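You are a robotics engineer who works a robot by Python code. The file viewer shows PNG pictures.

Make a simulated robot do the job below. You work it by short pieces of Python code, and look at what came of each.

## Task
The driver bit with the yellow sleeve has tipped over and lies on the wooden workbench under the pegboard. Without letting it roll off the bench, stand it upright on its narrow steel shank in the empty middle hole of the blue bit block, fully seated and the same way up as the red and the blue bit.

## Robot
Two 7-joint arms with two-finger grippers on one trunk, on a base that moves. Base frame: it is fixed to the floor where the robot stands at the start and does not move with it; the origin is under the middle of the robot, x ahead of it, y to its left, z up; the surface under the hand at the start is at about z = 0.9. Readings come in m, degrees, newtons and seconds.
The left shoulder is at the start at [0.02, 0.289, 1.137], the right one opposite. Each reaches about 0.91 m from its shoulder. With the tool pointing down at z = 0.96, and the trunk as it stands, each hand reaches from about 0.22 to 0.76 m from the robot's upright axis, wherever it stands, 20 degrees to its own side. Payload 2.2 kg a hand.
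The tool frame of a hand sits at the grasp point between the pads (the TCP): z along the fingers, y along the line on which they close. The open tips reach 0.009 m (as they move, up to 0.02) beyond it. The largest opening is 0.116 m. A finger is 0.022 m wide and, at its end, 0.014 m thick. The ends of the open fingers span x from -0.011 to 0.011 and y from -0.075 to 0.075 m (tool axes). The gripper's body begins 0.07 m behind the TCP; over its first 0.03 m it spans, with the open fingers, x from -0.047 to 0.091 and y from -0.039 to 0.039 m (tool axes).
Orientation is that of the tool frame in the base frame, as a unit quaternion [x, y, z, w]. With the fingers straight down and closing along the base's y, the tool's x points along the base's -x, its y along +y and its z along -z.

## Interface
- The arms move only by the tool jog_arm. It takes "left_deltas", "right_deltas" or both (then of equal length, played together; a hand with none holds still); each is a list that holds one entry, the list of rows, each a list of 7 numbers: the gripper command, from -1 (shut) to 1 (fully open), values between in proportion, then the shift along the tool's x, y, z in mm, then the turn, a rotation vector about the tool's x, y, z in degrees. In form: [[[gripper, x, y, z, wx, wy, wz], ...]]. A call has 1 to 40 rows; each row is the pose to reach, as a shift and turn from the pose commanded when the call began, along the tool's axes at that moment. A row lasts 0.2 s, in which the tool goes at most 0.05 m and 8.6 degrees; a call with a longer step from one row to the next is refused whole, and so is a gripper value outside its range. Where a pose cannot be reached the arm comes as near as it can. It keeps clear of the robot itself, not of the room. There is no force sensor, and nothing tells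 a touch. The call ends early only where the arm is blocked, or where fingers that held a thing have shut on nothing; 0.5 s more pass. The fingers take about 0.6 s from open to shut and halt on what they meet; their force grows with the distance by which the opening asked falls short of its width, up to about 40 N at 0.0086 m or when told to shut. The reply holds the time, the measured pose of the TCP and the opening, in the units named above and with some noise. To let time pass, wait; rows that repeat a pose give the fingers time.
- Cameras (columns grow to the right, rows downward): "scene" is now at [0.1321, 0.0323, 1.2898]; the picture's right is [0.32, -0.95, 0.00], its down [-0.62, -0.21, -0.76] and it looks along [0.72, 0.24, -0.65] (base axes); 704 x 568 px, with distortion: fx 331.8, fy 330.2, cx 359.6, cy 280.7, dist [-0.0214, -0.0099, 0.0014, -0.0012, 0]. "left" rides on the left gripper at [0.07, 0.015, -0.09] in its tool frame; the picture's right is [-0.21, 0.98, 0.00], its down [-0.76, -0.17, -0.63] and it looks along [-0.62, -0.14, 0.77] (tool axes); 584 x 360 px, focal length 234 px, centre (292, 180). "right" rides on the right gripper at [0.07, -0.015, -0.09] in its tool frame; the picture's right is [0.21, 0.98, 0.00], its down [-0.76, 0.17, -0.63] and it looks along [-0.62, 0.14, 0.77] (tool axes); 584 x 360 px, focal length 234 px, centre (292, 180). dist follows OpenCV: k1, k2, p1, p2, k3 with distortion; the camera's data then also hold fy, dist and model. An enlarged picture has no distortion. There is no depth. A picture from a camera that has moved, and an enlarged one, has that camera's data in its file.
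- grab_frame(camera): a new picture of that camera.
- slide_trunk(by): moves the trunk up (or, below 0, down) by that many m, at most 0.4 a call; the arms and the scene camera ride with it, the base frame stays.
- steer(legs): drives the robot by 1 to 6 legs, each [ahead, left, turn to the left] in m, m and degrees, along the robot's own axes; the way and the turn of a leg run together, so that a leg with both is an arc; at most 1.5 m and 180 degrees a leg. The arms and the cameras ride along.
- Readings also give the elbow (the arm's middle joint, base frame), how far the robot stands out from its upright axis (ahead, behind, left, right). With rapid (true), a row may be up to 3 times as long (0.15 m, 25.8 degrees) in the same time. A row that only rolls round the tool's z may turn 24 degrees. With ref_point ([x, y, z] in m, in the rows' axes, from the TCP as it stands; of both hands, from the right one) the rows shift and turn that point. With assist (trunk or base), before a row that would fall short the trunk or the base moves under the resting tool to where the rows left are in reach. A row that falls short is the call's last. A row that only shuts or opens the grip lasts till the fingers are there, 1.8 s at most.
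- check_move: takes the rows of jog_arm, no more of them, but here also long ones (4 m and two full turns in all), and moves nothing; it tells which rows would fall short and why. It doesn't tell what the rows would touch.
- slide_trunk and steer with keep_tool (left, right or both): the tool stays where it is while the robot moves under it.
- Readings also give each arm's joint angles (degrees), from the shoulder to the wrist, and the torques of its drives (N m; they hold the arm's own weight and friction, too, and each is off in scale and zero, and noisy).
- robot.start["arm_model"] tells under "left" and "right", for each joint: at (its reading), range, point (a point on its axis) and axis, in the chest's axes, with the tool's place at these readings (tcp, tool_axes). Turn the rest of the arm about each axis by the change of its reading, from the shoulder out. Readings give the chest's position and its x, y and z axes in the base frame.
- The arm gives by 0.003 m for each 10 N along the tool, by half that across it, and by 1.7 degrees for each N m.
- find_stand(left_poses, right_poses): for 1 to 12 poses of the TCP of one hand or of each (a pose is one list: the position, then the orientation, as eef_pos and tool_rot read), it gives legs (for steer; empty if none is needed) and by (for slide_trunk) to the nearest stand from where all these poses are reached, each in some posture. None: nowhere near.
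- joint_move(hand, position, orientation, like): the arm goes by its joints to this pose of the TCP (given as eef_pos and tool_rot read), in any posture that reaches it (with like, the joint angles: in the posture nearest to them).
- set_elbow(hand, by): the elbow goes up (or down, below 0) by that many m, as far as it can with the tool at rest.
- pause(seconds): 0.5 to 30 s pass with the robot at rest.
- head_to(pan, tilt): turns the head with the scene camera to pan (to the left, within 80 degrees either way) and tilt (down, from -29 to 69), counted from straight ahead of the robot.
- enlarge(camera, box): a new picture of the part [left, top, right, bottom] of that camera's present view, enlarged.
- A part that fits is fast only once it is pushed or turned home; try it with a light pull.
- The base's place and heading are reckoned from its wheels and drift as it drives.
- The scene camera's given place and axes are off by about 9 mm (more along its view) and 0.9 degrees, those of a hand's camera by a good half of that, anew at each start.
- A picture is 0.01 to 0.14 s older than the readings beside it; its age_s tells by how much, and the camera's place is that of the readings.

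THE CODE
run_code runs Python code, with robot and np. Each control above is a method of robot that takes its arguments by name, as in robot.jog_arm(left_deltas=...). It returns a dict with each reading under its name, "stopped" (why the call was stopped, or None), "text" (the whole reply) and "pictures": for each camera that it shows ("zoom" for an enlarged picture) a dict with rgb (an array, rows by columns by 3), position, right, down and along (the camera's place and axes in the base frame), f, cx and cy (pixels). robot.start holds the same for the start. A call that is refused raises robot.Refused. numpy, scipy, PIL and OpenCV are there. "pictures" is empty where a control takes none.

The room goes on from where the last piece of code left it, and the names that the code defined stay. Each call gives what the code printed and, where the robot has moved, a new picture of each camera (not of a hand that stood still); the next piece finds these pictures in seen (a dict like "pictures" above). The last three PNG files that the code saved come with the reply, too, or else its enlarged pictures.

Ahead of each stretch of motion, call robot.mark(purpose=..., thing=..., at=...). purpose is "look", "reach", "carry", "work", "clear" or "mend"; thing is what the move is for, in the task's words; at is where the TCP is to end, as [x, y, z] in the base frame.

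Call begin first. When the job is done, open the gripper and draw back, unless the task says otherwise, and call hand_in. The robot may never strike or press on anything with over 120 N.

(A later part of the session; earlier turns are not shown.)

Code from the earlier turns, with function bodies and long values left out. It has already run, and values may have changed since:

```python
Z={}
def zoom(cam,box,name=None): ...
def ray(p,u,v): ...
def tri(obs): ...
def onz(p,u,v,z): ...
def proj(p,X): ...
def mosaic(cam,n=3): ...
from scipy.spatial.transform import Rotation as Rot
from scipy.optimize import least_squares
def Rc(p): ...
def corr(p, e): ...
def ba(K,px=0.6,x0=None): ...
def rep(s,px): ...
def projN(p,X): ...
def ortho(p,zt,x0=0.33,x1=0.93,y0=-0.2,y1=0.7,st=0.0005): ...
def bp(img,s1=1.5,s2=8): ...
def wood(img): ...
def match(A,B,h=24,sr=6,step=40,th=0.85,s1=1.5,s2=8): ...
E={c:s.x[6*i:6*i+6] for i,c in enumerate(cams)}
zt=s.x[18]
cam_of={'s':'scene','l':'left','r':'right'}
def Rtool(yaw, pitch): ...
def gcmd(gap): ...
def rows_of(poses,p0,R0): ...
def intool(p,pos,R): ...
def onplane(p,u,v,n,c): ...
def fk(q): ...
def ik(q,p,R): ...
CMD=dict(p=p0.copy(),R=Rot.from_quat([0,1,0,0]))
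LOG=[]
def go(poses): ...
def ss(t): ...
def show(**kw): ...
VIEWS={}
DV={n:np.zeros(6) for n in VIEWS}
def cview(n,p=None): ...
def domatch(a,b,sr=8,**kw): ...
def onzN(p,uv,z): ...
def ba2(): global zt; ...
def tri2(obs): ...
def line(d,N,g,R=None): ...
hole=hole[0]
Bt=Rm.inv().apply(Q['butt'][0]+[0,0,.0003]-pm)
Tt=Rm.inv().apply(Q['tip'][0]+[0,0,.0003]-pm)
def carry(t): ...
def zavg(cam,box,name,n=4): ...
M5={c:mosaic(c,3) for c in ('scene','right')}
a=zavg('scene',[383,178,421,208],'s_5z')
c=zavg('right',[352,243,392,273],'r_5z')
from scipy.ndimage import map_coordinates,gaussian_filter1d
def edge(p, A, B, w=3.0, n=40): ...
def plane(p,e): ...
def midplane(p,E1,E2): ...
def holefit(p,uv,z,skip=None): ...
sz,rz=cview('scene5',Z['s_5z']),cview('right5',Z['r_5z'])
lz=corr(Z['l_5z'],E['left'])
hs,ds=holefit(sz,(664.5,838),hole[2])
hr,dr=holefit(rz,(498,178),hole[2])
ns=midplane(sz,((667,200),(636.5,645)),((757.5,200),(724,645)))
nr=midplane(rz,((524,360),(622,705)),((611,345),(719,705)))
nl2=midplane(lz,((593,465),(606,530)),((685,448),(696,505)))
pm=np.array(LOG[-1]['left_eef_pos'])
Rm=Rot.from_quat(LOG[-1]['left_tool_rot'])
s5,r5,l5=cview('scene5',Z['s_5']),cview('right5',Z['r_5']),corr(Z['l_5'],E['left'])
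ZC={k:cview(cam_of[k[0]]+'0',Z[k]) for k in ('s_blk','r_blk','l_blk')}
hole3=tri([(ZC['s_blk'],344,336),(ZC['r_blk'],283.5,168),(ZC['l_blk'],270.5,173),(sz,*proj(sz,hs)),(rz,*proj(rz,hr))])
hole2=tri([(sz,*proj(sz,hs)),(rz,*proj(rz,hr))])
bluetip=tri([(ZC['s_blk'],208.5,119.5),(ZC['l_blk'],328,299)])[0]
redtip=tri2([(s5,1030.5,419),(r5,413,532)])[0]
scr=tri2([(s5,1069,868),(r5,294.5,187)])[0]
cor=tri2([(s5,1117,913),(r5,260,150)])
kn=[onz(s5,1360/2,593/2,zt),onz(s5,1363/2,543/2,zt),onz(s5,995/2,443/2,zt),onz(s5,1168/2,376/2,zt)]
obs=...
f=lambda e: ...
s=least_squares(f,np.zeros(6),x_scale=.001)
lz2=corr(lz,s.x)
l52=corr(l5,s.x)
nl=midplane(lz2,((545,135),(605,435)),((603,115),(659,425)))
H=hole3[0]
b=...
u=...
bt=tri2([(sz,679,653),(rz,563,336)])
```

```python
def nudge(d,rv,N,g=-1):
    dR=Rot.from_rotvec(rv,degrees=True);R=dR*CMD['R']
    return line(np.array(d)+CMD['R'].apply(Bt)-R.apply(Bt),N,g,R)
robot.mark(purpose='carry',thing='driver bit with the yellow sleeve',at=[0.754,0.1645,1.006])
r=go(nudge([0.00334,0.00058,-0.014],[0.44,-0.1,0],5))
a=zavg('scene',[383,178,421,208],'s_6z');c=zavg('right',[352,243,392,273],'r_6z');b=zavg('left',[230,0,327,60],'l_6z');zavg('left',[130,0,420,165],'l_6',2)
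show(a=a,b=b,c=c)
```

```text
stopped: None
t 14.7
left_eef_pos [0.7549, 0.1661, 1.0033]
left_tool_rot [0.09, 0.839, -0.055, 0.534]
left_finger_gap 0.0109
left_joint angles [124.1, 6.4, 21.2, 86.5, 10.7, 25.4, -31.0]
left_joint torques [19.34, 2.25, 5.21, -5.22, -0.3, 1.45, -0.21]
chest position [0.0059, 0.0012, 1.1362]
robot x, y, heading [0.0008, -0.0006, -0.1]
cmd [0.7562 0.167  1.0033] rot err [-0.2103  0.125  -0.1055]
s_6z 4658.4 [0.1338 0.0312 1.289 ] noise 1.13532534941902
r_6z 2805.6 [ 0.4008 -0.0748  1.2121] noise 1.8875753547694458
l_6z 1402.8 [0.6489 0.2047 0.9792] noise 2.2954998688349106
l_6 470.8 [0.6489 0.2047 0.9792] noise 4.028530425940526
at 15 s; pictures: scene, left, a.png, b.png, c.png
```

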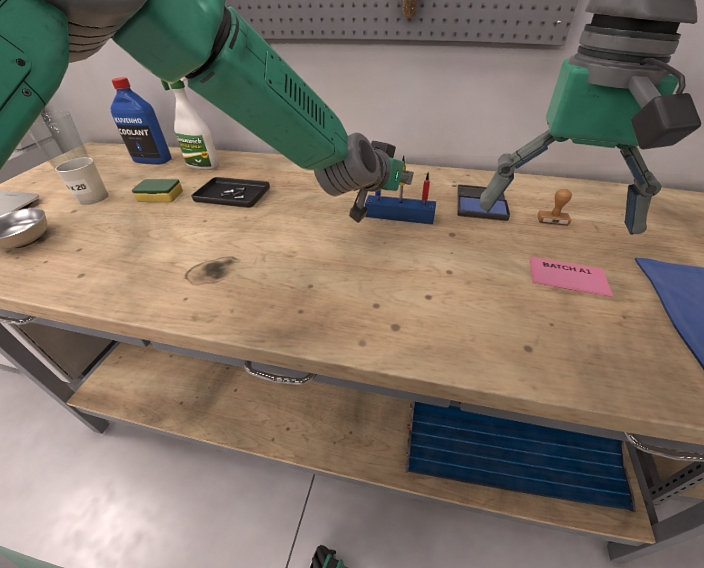

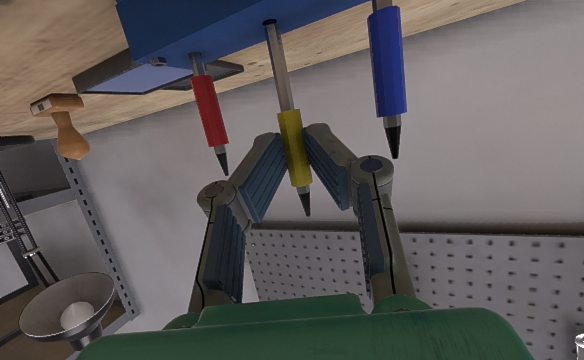

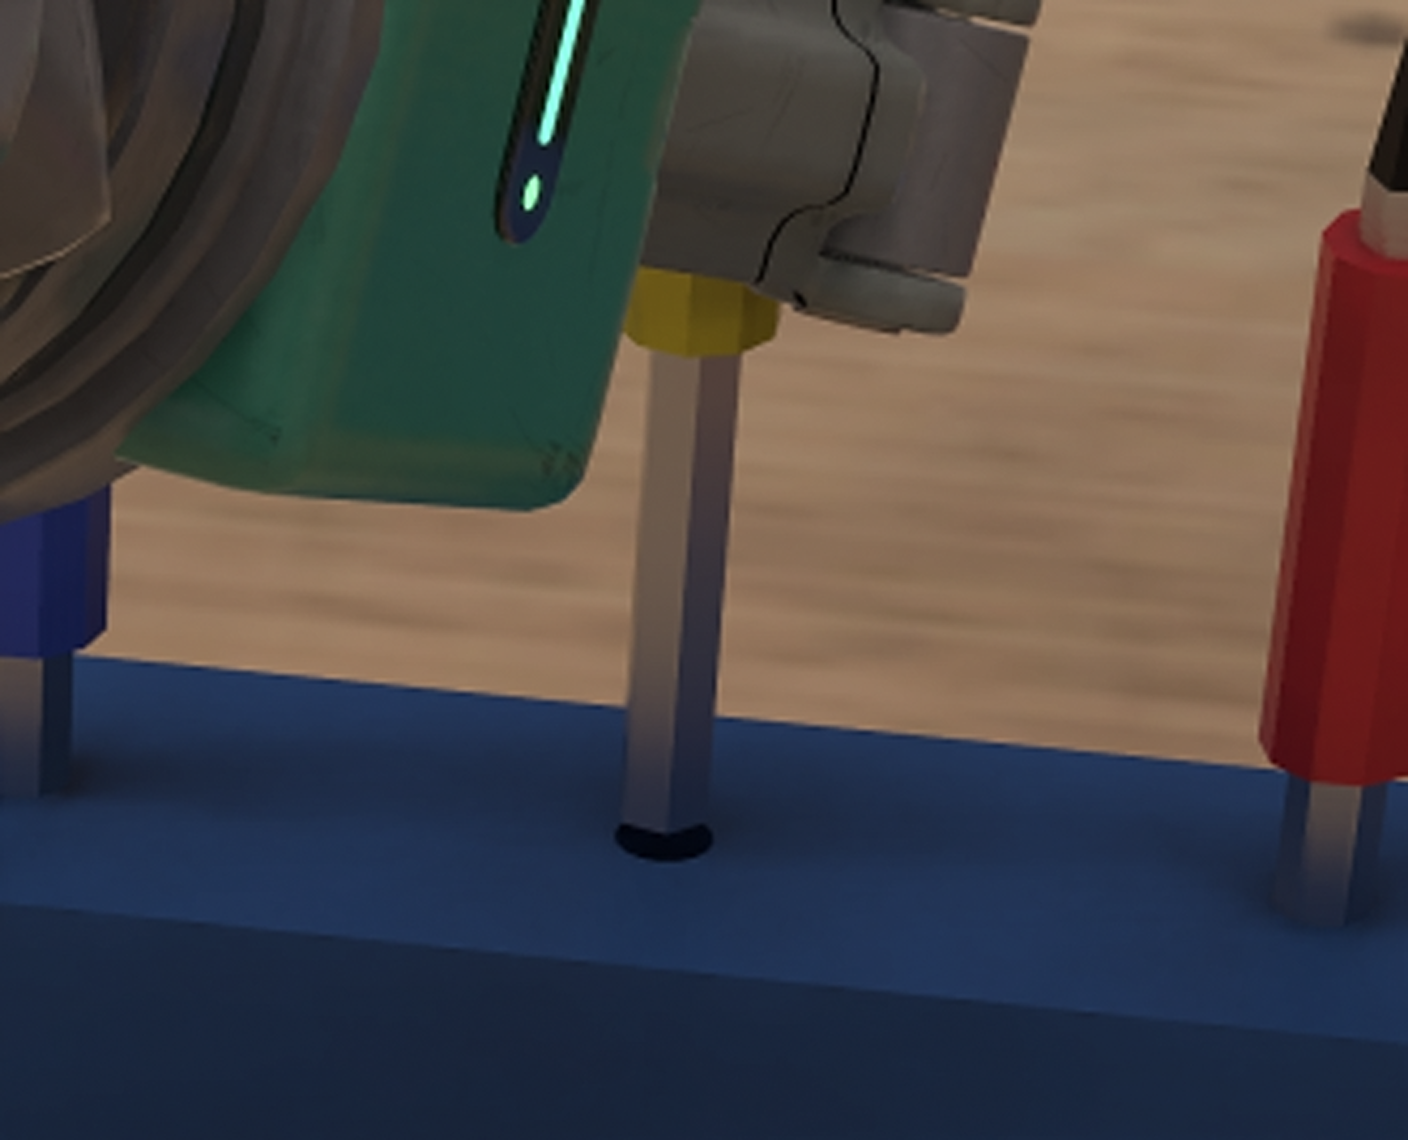

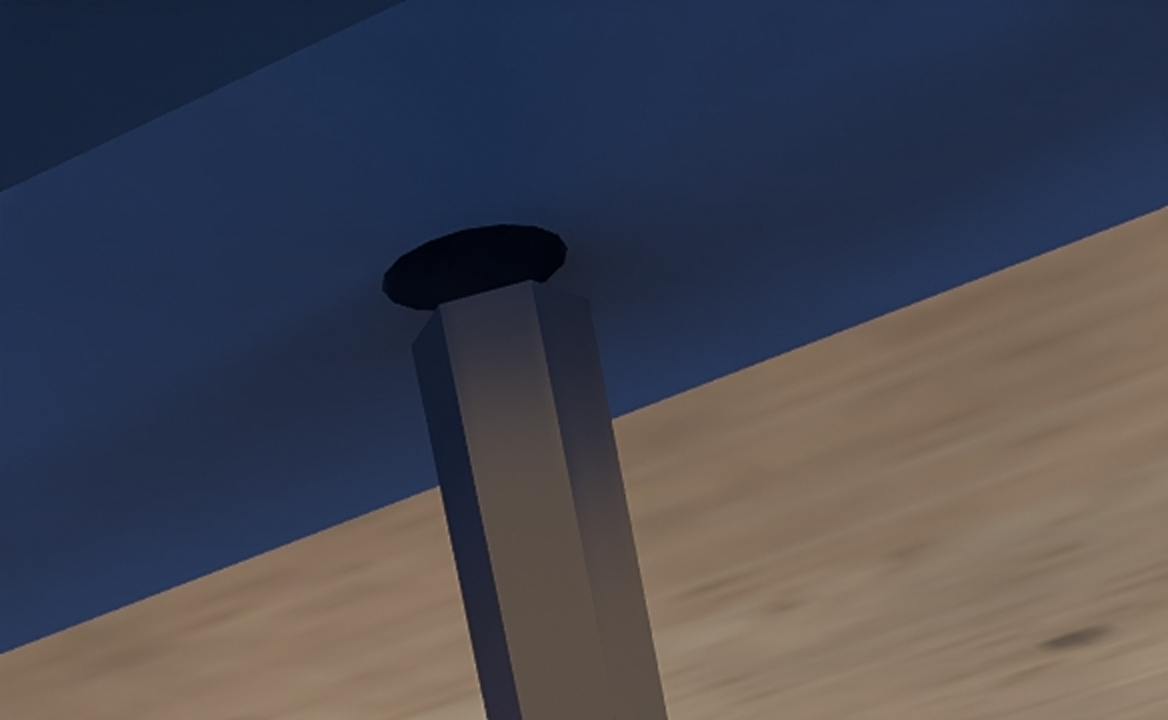

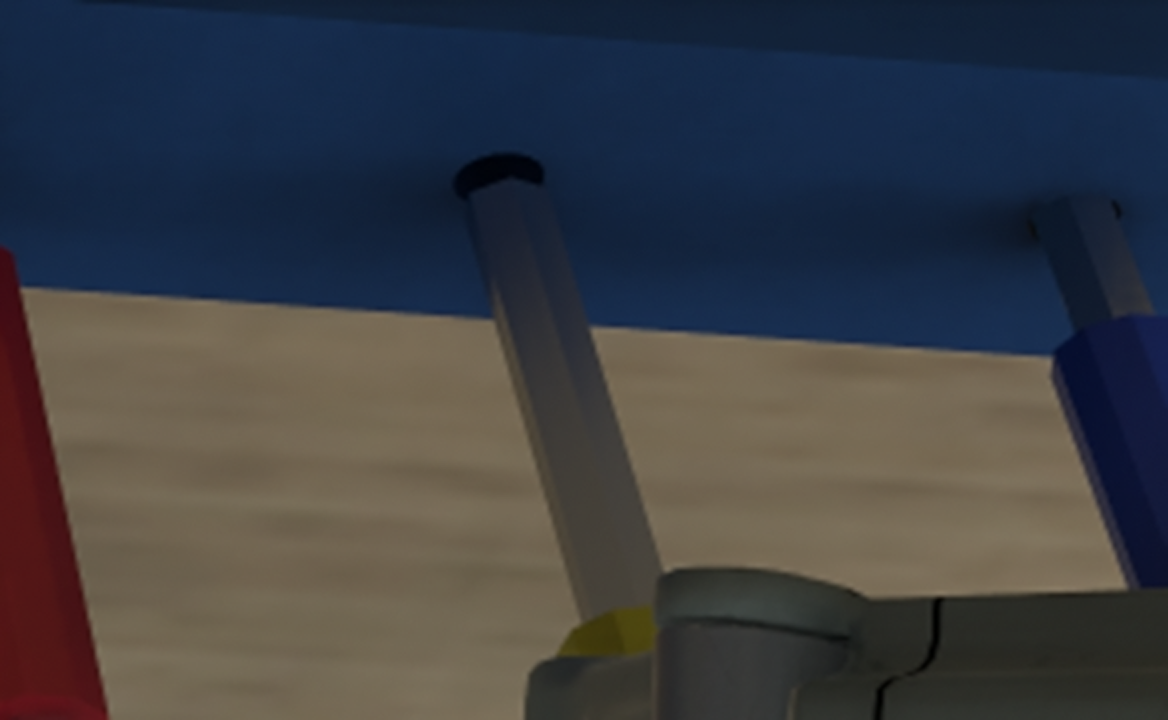

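```python
EL=E['left']+s.x
def measure(S,R_,L,hS,hR,hL,eS,eR,eL,h=0.0):
    ps=[cview('scene5',Z[S]),cview('right5',Z[R_]),corr(Z[L],EL)];A=[];b=[];Ns=[]
    for p,hh,ee in zip(ps,(hS,hR,hL),(eS,eR,eL)):
        n=midplane(p,*ee);o,d=ray(p,hh[0]/2,hh[1]/2);X=o+d*np.linalg.norm(H-o)
        A.append(n[:2]);b.append(n@(o-X)-n[2]*h);Ns.append(n)
    A=np.array(A);b=np.array(b);x=np.linalg.lstsq(A,b,rcond=None)[0];print(A,'lat',b*1000,'xy',x*1000,'res',(A@x-b)*1000)
    Ns=np.array(Ns);print('lean',np.degrees(np.linalg.lstsq(Ns[:,:2],-Ns[:,2],rcond=None)[0]))
    return x
def holearc(p,uv,a0,a1):
    c=onz(p,uv[0]/2,uv[1]/2,H[2]);img=p['fl'][...,2];pts=[];az=np.arctan2(*(p['position']-c)[1::-1])
    for a in az+np.radians(np.arange(a0,a1,4)):
        rr=np.arange(0.0028,0.0046,0.00002);X=c+np.outer(rr,[np.cos(a),np.sin(a),0]);xy=projN(p,X)-0.5
        g=gaussian_filter1d(map_coordinates(img,[xy[:,1],xy[:,0]],order=1),7,order=1);pts.append(X[g.argmax()])
    pts=np.array(pts);s=least_squares(lambda x:(np.linalg.norm(pts[:,:2]-x[:2],axis=1)-x[2])*1e4,[c[0],c[1],.0037],loss='soft_l1')
    uv=proj(p,np.r_[s.x[:2],H[2]])*2;print('hole',uv,s.x[2]*2000);return uv
hS=holearc(cview('scene5',Z['s_6z']),(664,837),-100,101);hR=holearc(cview('right5',Z['r_6z']),(498.5,179),-100,101);hL=holearc(corr(Z['l_6z'],EL),(475.5,267),-120,121)
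x=measure('s_6z','r_6z','l_6z',hS,hR,hL,(((648,380),(622,800)),((740,380),(709,800))),(((471,215),(578,605)),((554,205),(658,560))),(((415,360),(484,705)),((594,320),(664,705))))
```

```text
hole [664.1723 837.7982] 7.422284243479866
hole [498.7678 179.6124] 7.4012218336669
hole [474.823  269.1238] 7.585652875794509
  edges [646.8 379.9] [623.3 800.1] [739.4 380. ] [708.4 800. ] [0.77 0.98] [0.25 0.98] width mm 6.6080592127462925
  edges [464.6 216.8] [576.2 605.5] [552.6 205.4] [659.8 559.5] [0.13 0.9 ] [0.13 1.  ] width mm 7.128040761878025
  edges [414.1 360.2] [484.3 704.9] [592.6 320.3] [665.2 704.8] [0.07 1.  ] [0.07 1.  ] width mm 7.310671312448839
[[-0.2036  0.979 ]
 [ 0.5444 -0.8388]
 [-0.305  -0.9523]] lat [ 0.0615 -0.035  -0.5621] xy [0.6038 0.3291] res [0.1378 0.0876 0.0645]
lean [-0.0744  0.5103]
at 15 s; pictures: none, as the robot has not moved
```

```python
robot.mark(purpose='carry',thing='driver bit with the yellow sleeve',at=[0.7543,0.1657,1.002])
r=go(nudge([-0.00057,-0.00038,-0.0012],[0.1,0,0],2))
a=zavg('scene',[383,178,421,208],'s_7z');c=zavg('right',[352,243,392,273],'r_7z');b=zavg('left',[230,0,327,60],'l_7z')
show(a=a,b=b,c=c)
```

```text
stopped: None
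t 15.2
left_eef_pos [0.7544, 0.1683, 1.0033]
left_tool_rot [0.09, 0.839, -0.055, 0.534]
left_finger_gap 0.0109
left_joint angles [124.1, 6.5, 21.2, 86.6, 10.6, 25.6, -30.9]
left_joint torques [19.34, 2.23, 5.17, -5.44, -0.33, 1.5, -0.19]
chest position [0.0059, 0.0012, 1.1362]
robot x, y, heading [0.0008, -0.0006, -0.1]
cmd [0.7556 0.1665 1.0021] rot err [-0.3103  0.1251 -0.1054]
s_7z 4658.4 [0.1337 0.0313 1.289 ] noise 1.1357658677968043
r_7z 2805.6 [ 0.4008 -0.0748  1.2121] noise 2.40477433510354
l_7z 1402.8 [0.6484 0.2055 0.9774] noise 1.2596998942171826
at 15 s; pictures: scene, a.png, b.png, c.png
```

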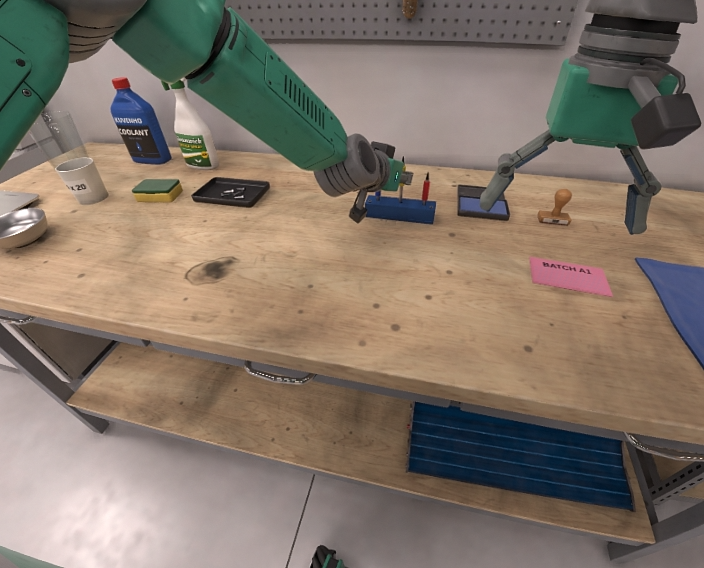

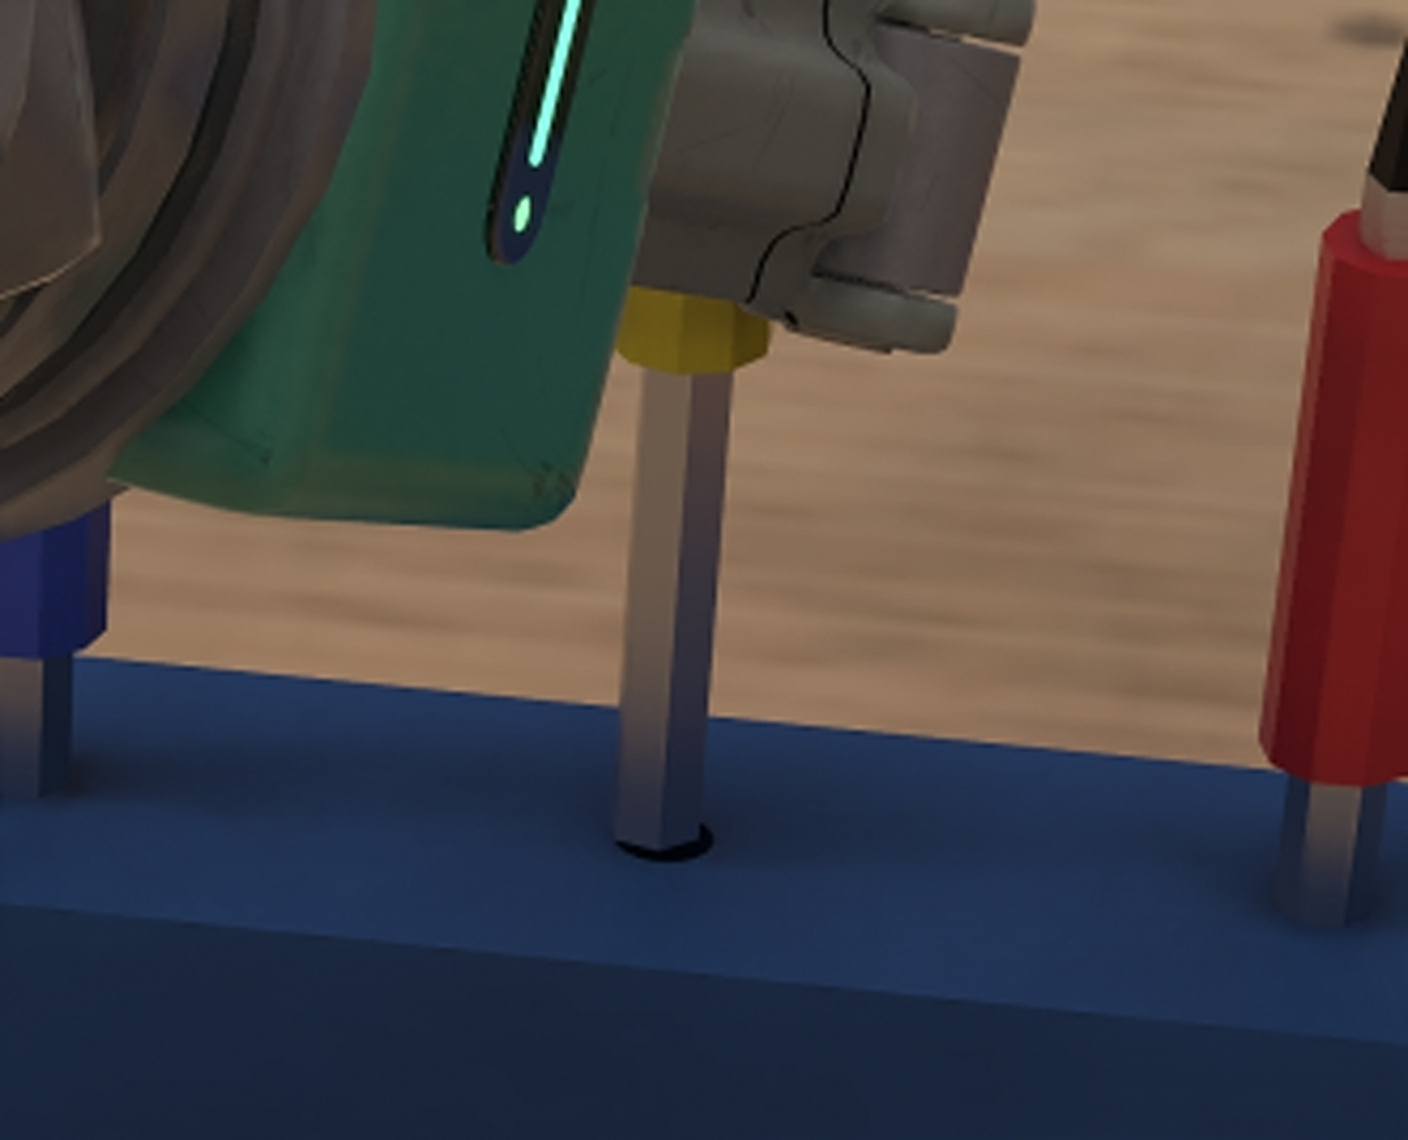

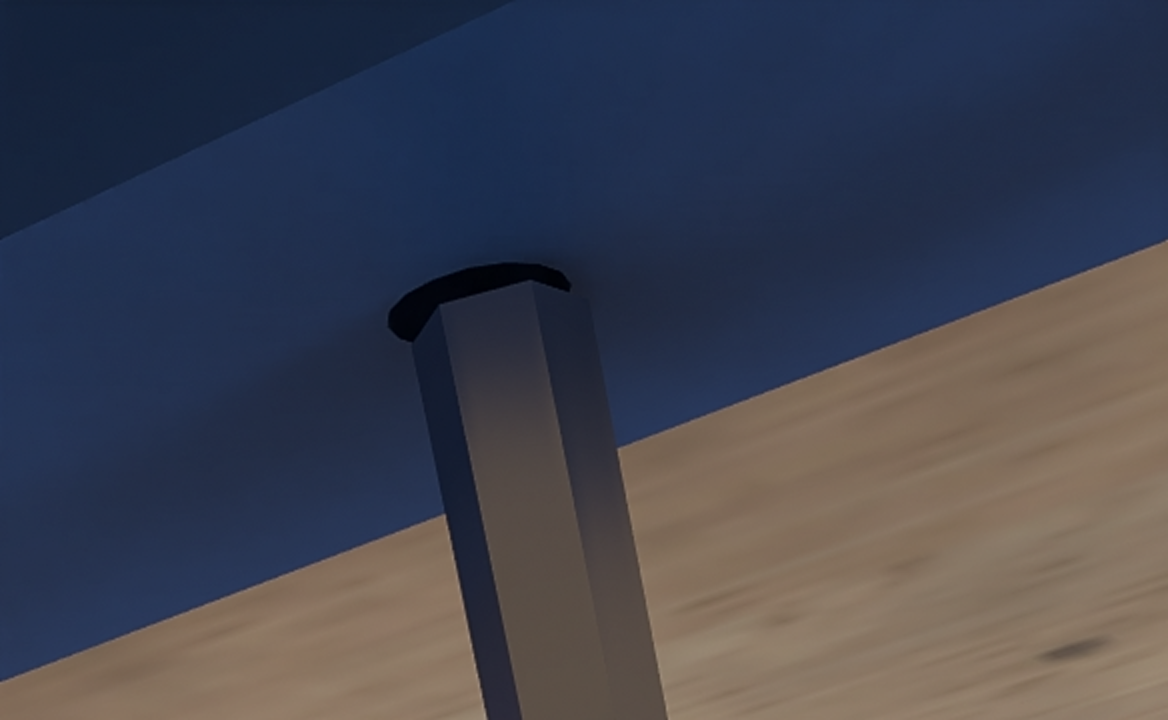

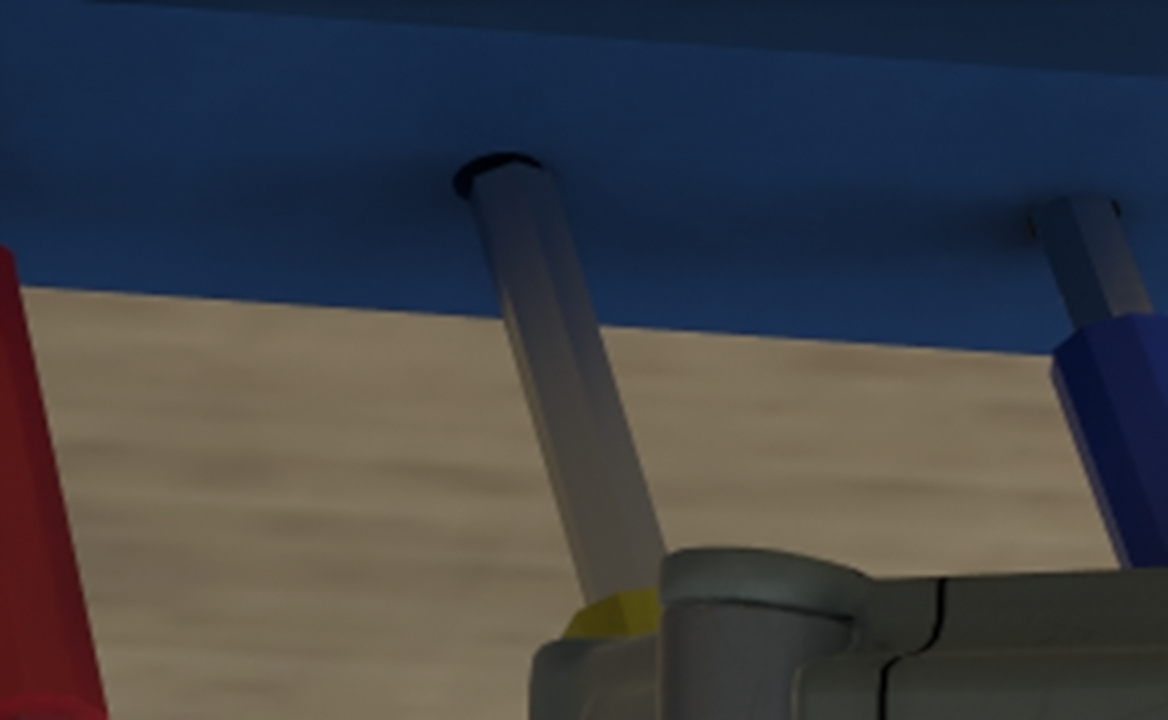

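```python
hS=holearc(cview('scene5',Z['s_7z']),(664,838),-70,101);hR=holearc(cview('right5',Z['r_7z']),(498.5,179),-60,101);hL=holearc(corr(Z['l_7z'],EL),(479.5,306),-85,121)
x=measure('s_7z','r_7z','l_7z',hS,hR,hL,(((639,400),(615,800)),((730,400),(703,800))),(((475,215),(587,595)),((563,205),(663,545))),(((415,360),(484,705)),((594,320),(664,705))))
for k in('l_5z','l_6z','l_7z'):
    p=Z[k];print(k,p['position'],(Rot.from_matrix(Rc(p))*Rot.from_matrix(Rc(Z['l_5z'])).inv()).as_rotvec(degrees=True))
q=np.array(LOG[-1]['left_joint angles'])
def bpos(q):
    a,b,_=fk(q);return a+b.apply(Bt)
print(np.array([(bpos(q+np.eye(7)[i]*0.1)-bpos(q))*1000 for i in range(7)]).T)
```

```text
hole [664.1878 838.3265] 7.457845437119393
hole [498.4671 178.8406] 7.421919316120877
hole [479.3285 305.7354] 7.436946077377714
  edges [637.9 399.9] [617.  800.1] [731.1 400.1] [701.6 799.9] [0.68 0.88] [0.24 0.98] width mm 6.630838104083819
  edges [472.5 215.7] [583.2 596.1] [561.8 205.3] [664.8 544.5] [0.11 0.92] [0.14 1.  ] width mm 7.157177223720617
  edges [414.2 360.2] [484.3 704.9] [592.8 320.2] [665.2 704.8] [0.07 1.  ] [0.07 1.  ] width mm 7.3523934451792385
[[-0.2049  0.9787]
 [ 0.546  -0.8377]
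 [-0.305  -0.9524]] lat [ 0.5566 -0.7172 -0.6768] xy [-0.1127  0.6813] res [0.1333 0.0849 0.0624]
lean [-0.2678  0.481 ]
l_5z [0.6443 0.2044 0.9945] [0. 0. 0.]
l_6z [0.6489 0.2047 0.9792] [-0.0088 -0.4133  0.0199]
l_7z [0.6484 0.2055 0.9774] [ 0.0916 -0.4039  0.0246]
[[ 0.3442  0.1818 -0.0842 -0.7082 -0.043   0.2746 -0.0199]
 [-0.      0.885  -1.009  -0.1925  0.0869  0.1715 -0.0948]
 [ 1.3025  0.1232  0.3295 -0.7249 -0.0791  0.3095 -0.    ]]
at 15 s; pictures: none, as the robot has not moved
```

```python
robot.mark(purpose='carry',thing='driver bit with the yellow sleeve',at=[0.7545,0.1665,1.002])
r=go(nudge([0.00015,-0.00075,0],[0,0,0],2))
a=zavg('scene',[383,178,421,208],'s_8z');c=zavg('right',[352,243,392,273],'r_8z');b=zavg('left',[230,0,327,60],'l_8z')
show(a=a,b=b,c=c)
```

```text
stopped: None
t 15.7
left_eef_pos [0.7521, 0.1654, 1.0026]
left_tool_rot [0.09, 0.839, -0.055, 0.534]
left_finger_gap 0.0109
left_joint angles [124.1, 6.4, 21.2, 86.7, 10.7, 25.7, -30.9]
left_joint torques [19.89, 1.36, 4.6, -5.4, -0.17, 1.31, -0.24]
chest position [0.0059, 0.0012, 1.1362]
robot x, y, heading [0.0008, -0.0006, -0.1]
cmd [0.7558 0.1657 1.0021] rot err [-0.3103  0.1251 -0.1054]
s_8z 4658.4 [0.1338 0.0312 1.289 ] noise 1.135084854328686
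r_8z 2805.6 [ 0.4008 -0.0748  1.2121] noise 4.624557512462771
l_8z 1402.8 [0.6486 0.2045 0.9789] noise 2.625229715596993
at 16 s; pictures: scene, a.png, b.png, c.png
```

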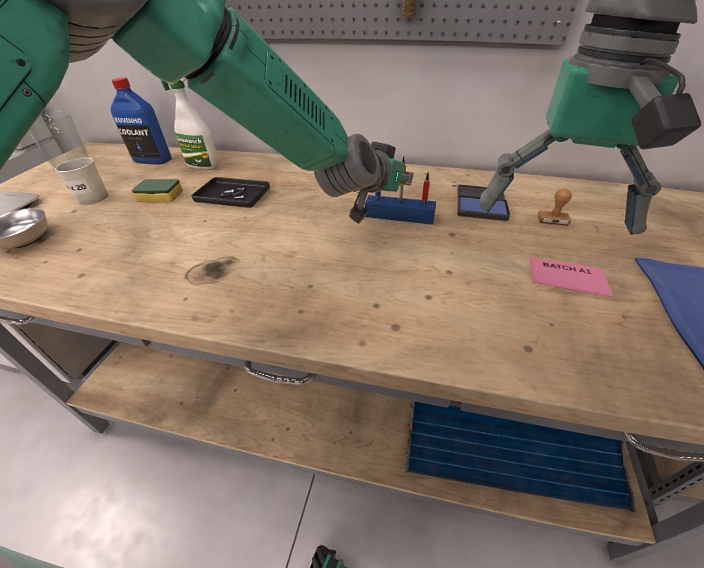

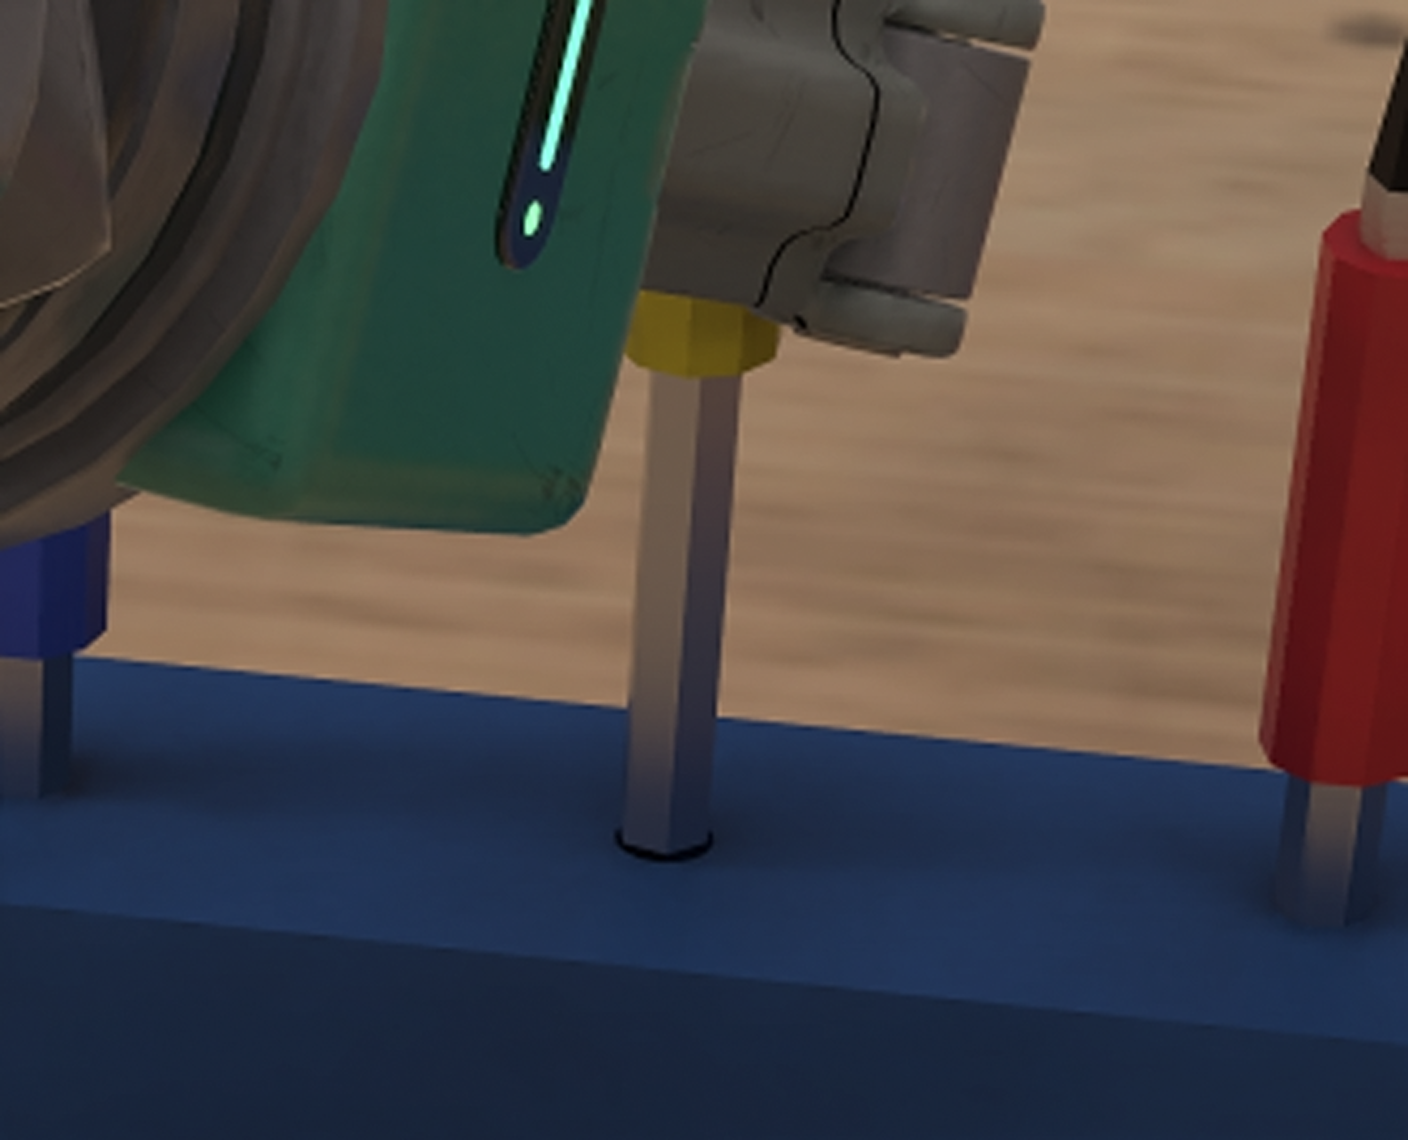

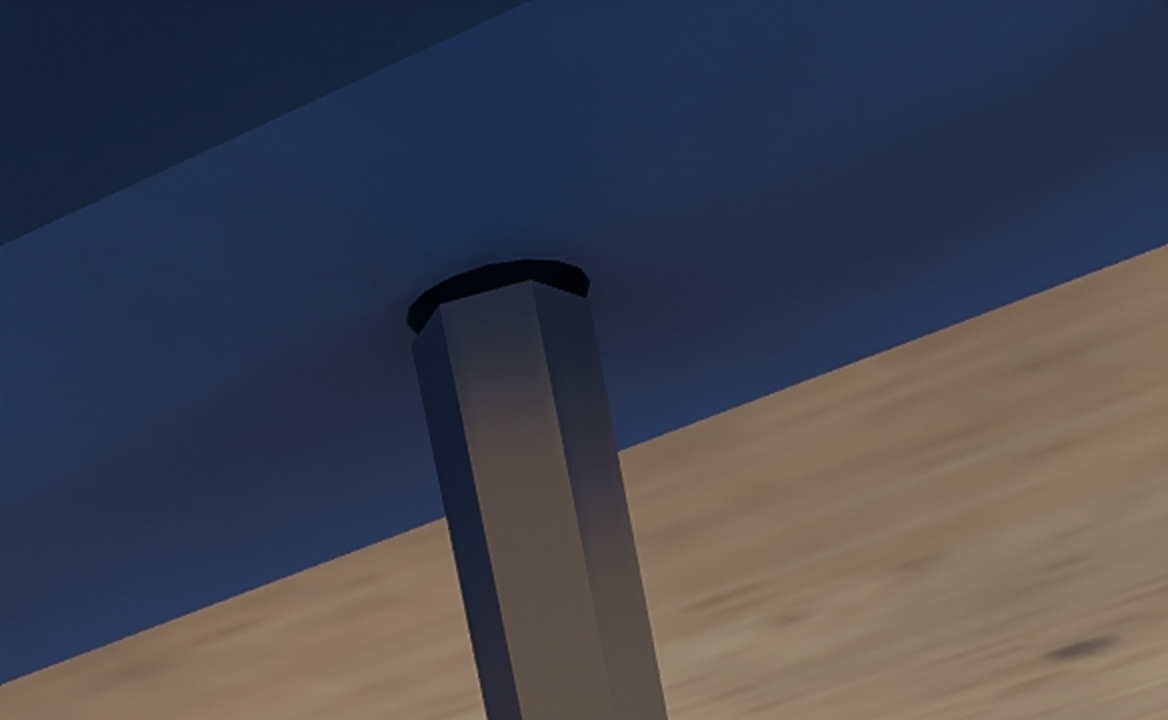

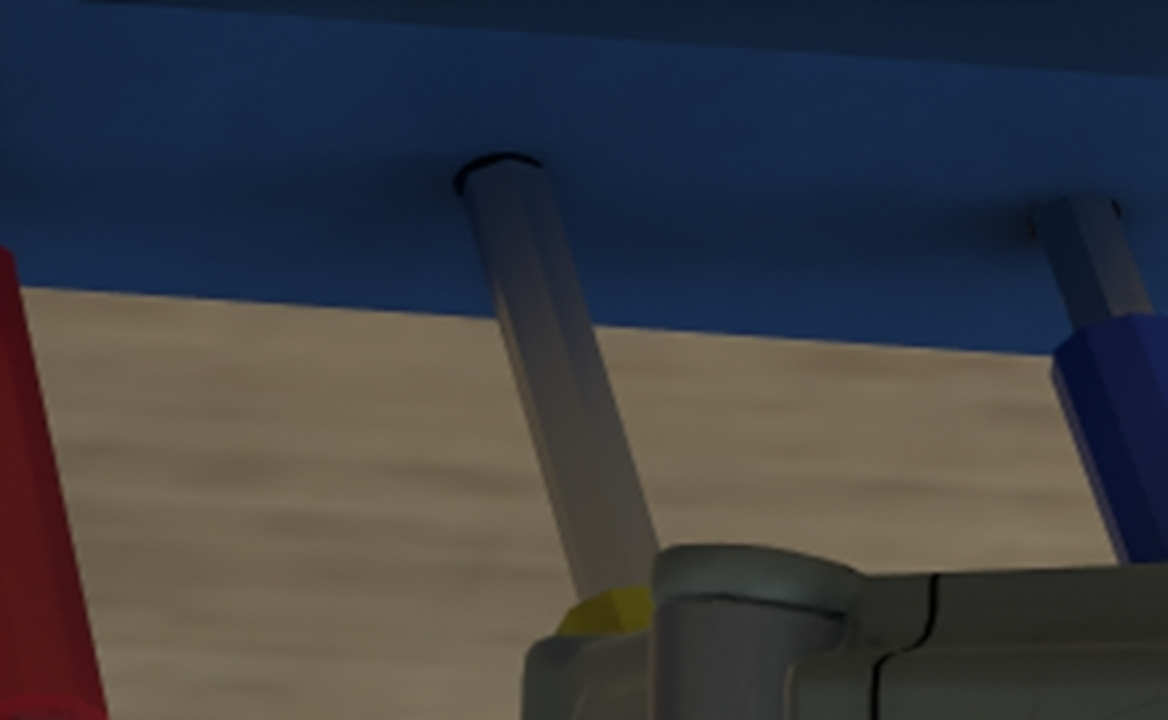

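```python
robot.mark(purpose='carry',thing='driver bit with the yellow sleeve',at=[0.754,0.166,0.975])
r=go(nudge([0.0002,0,-0.005],[0,0,0],4))
a=zavg('scene',[383,178,421,208],'s_9z',2);c=zavg('right',[352,243,392,273],'r_9z',2);b=zavg('left',[230,0,327,60],'l_9z',2)
show(a=a,b=b,c=c)
```

```text
stopped: None
t 16.8
left_eef_pos [0.7532, 0.1653, 0.9972]
left_tool_rot [0.09, 0.839, -0.055, 0.533]
left_finger_gap 0.0109
left_joint angles [123.4, 6.3, 21.3, 86.3, 10.4, 25.9, -30.9]
left_joint torques [19.98, 1.45, 4.87, -5.38, -0.3, 1.47, -0.21]
chest position [0.0058, 0.0013, 1.1362]
robot x, y, heading [0.0008, -0.0006, -0.1]
cmd [0.756  0.1657 0.9971] rot err [-0.3001  0.2213 -0.1114]
s_9z 4658.4 [0.1337 0.0314 1.289 ] noise 1.1356666779459554
r_9z 2805.6 [ 0.4007 -0.0746  1.2121] noise 3.1769102481106035
l_9z 1402.8 [0.6481 0.2042 0.9736] noise 1.098324946126586
at 17 s; pictures: scene, left, a.png, b.png, c.png
```

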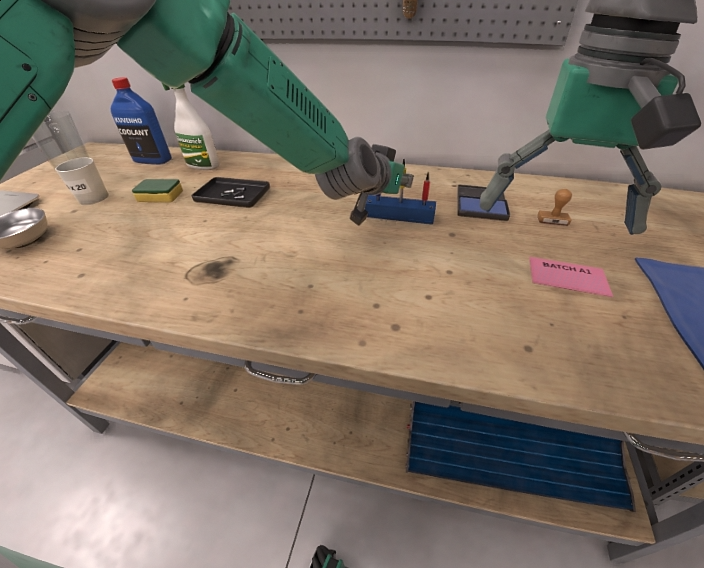

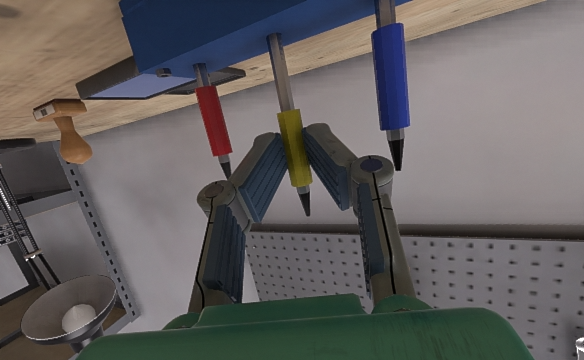

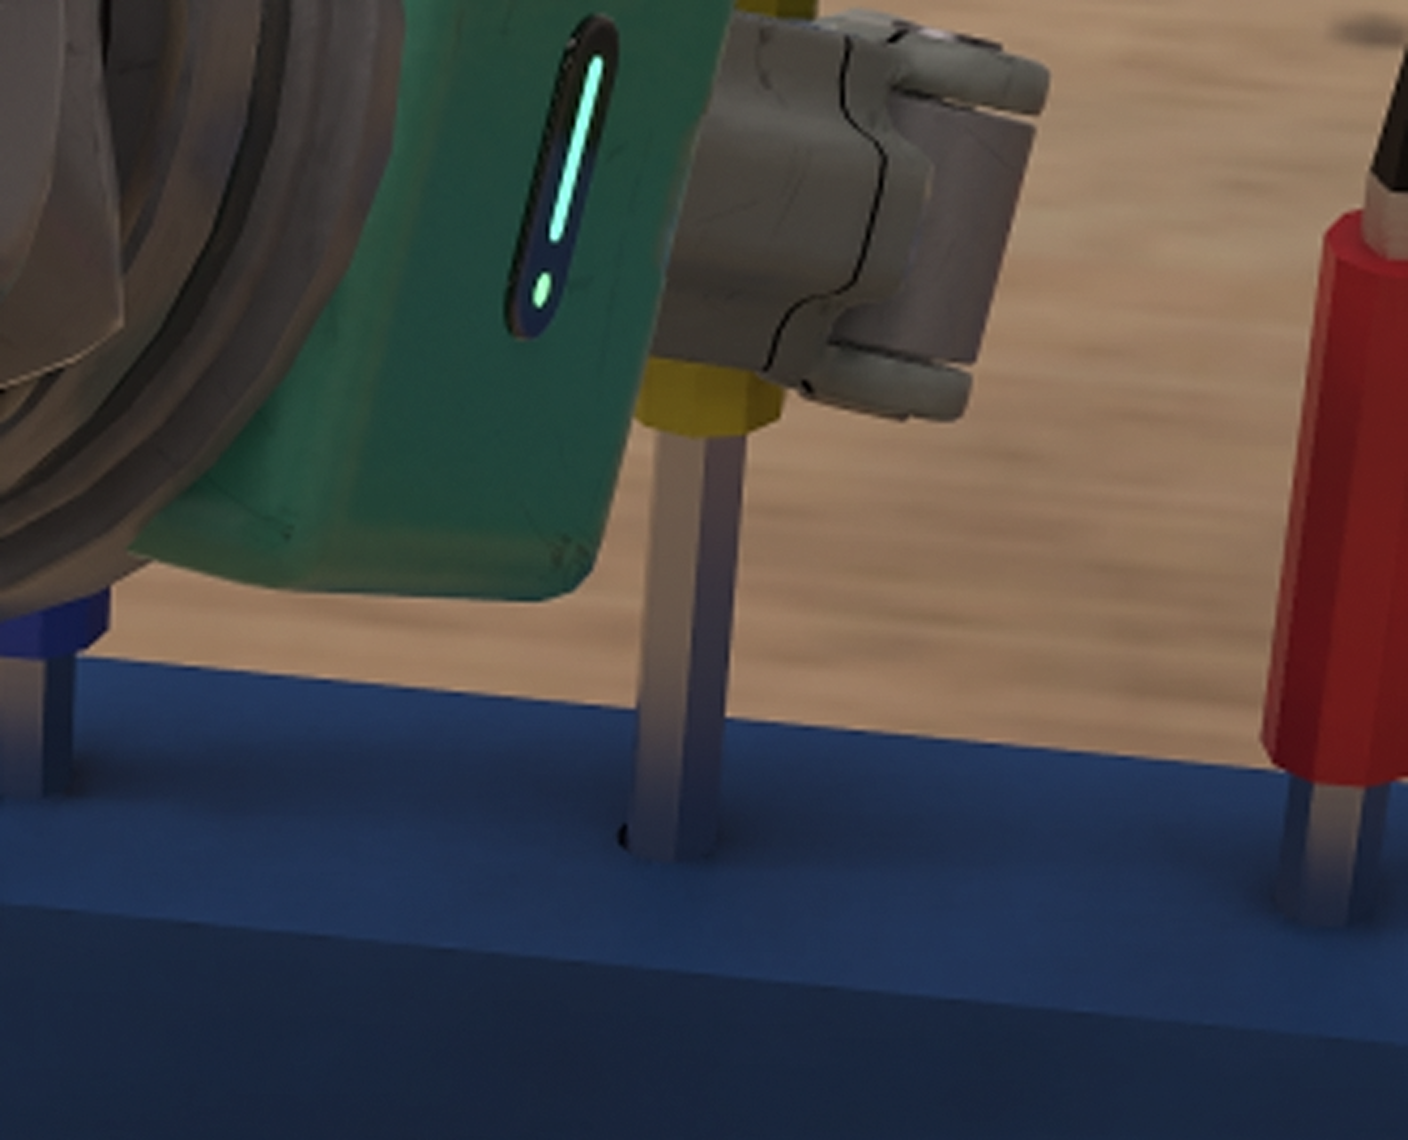

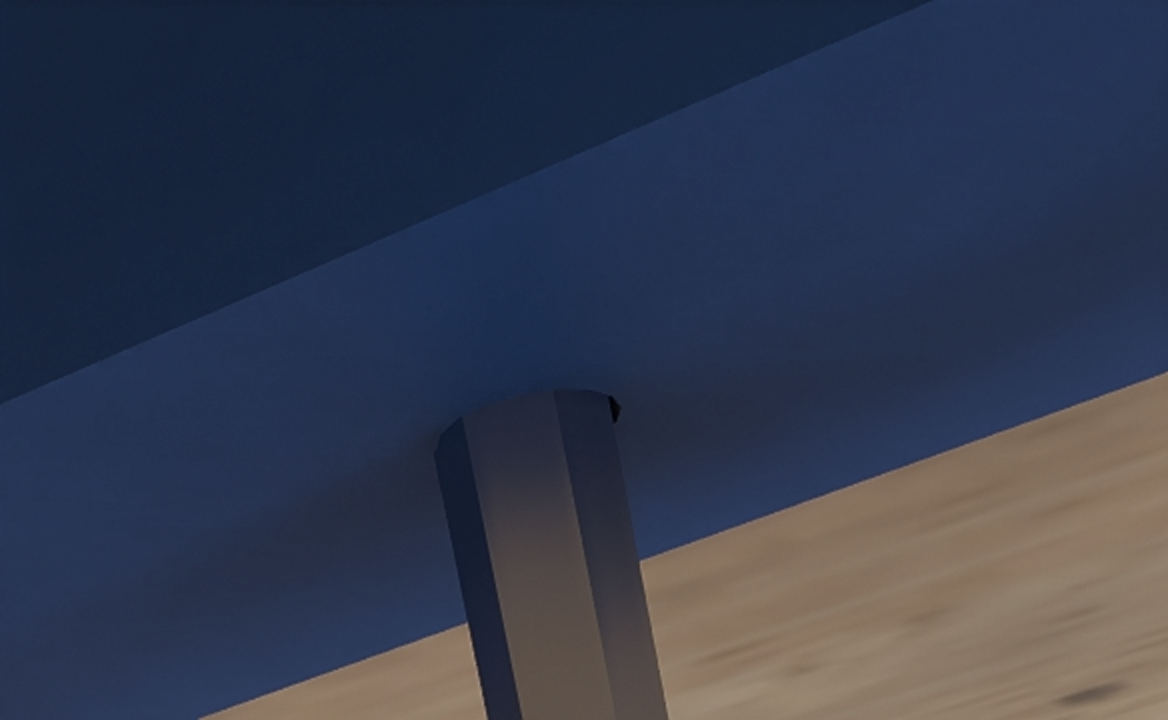

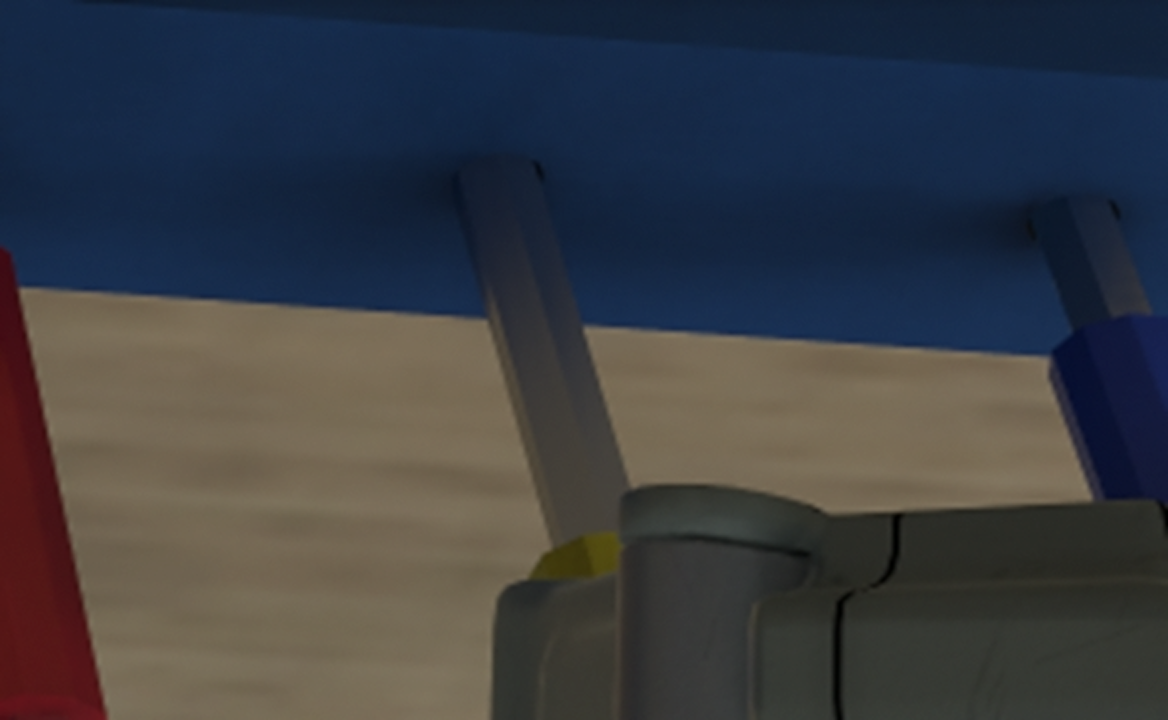

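```python
robot.mark(purpose='carry',thing='driver bit with the yellow sleeve',at=[0.754,0.166,0.974])
r=go(nudge([0.0001,0.0002,-0.0235],[0,0,0],8))
a=zavg('scene',[360,150,445,238],'s_10',2);c=zavg('right',[325,225,415,295],'r_10',2);b=zavg('left',[150,55,440,235],'l_10',2)
show(a=a,b=b,c=c)
```

```text
stopped: None
t 18.7
left_eef_pos [0.7541, 0.1647, 0.9747]
left_tool_rot [0.089, 0.838, -0.055, 0.535]
left_finger_gap 0.0109
left_joint angles [120.5, 6.8, 21.9, 85.8, 8.4, 28.1, -30.3]
left_joint torques [18.3, 1.75, 5.06, -4.5, -0.21, 0.85, -0.11]
chest position [0.0058, 0.0012, 1.1363]
robot x, y, heading [0.0008, -0.0006, -0.1]
cmd [0.7561 0.1659 0.9736] rot err [-0.3881 -0.0262 -0.0137]
s_10 2113.1 [0.1336 0.0312 1.2891] noise 1.1371942056165292
r_10 1202.4 [ 0.4007 -0.0748  1.2122] noise 1.9020794087706523
l_10 467.6 [0.6485 0.2054 0.9505] noise 1.6632072080877767
at 19 s; pictures: scene, left, a.png, b.png, c.png
```

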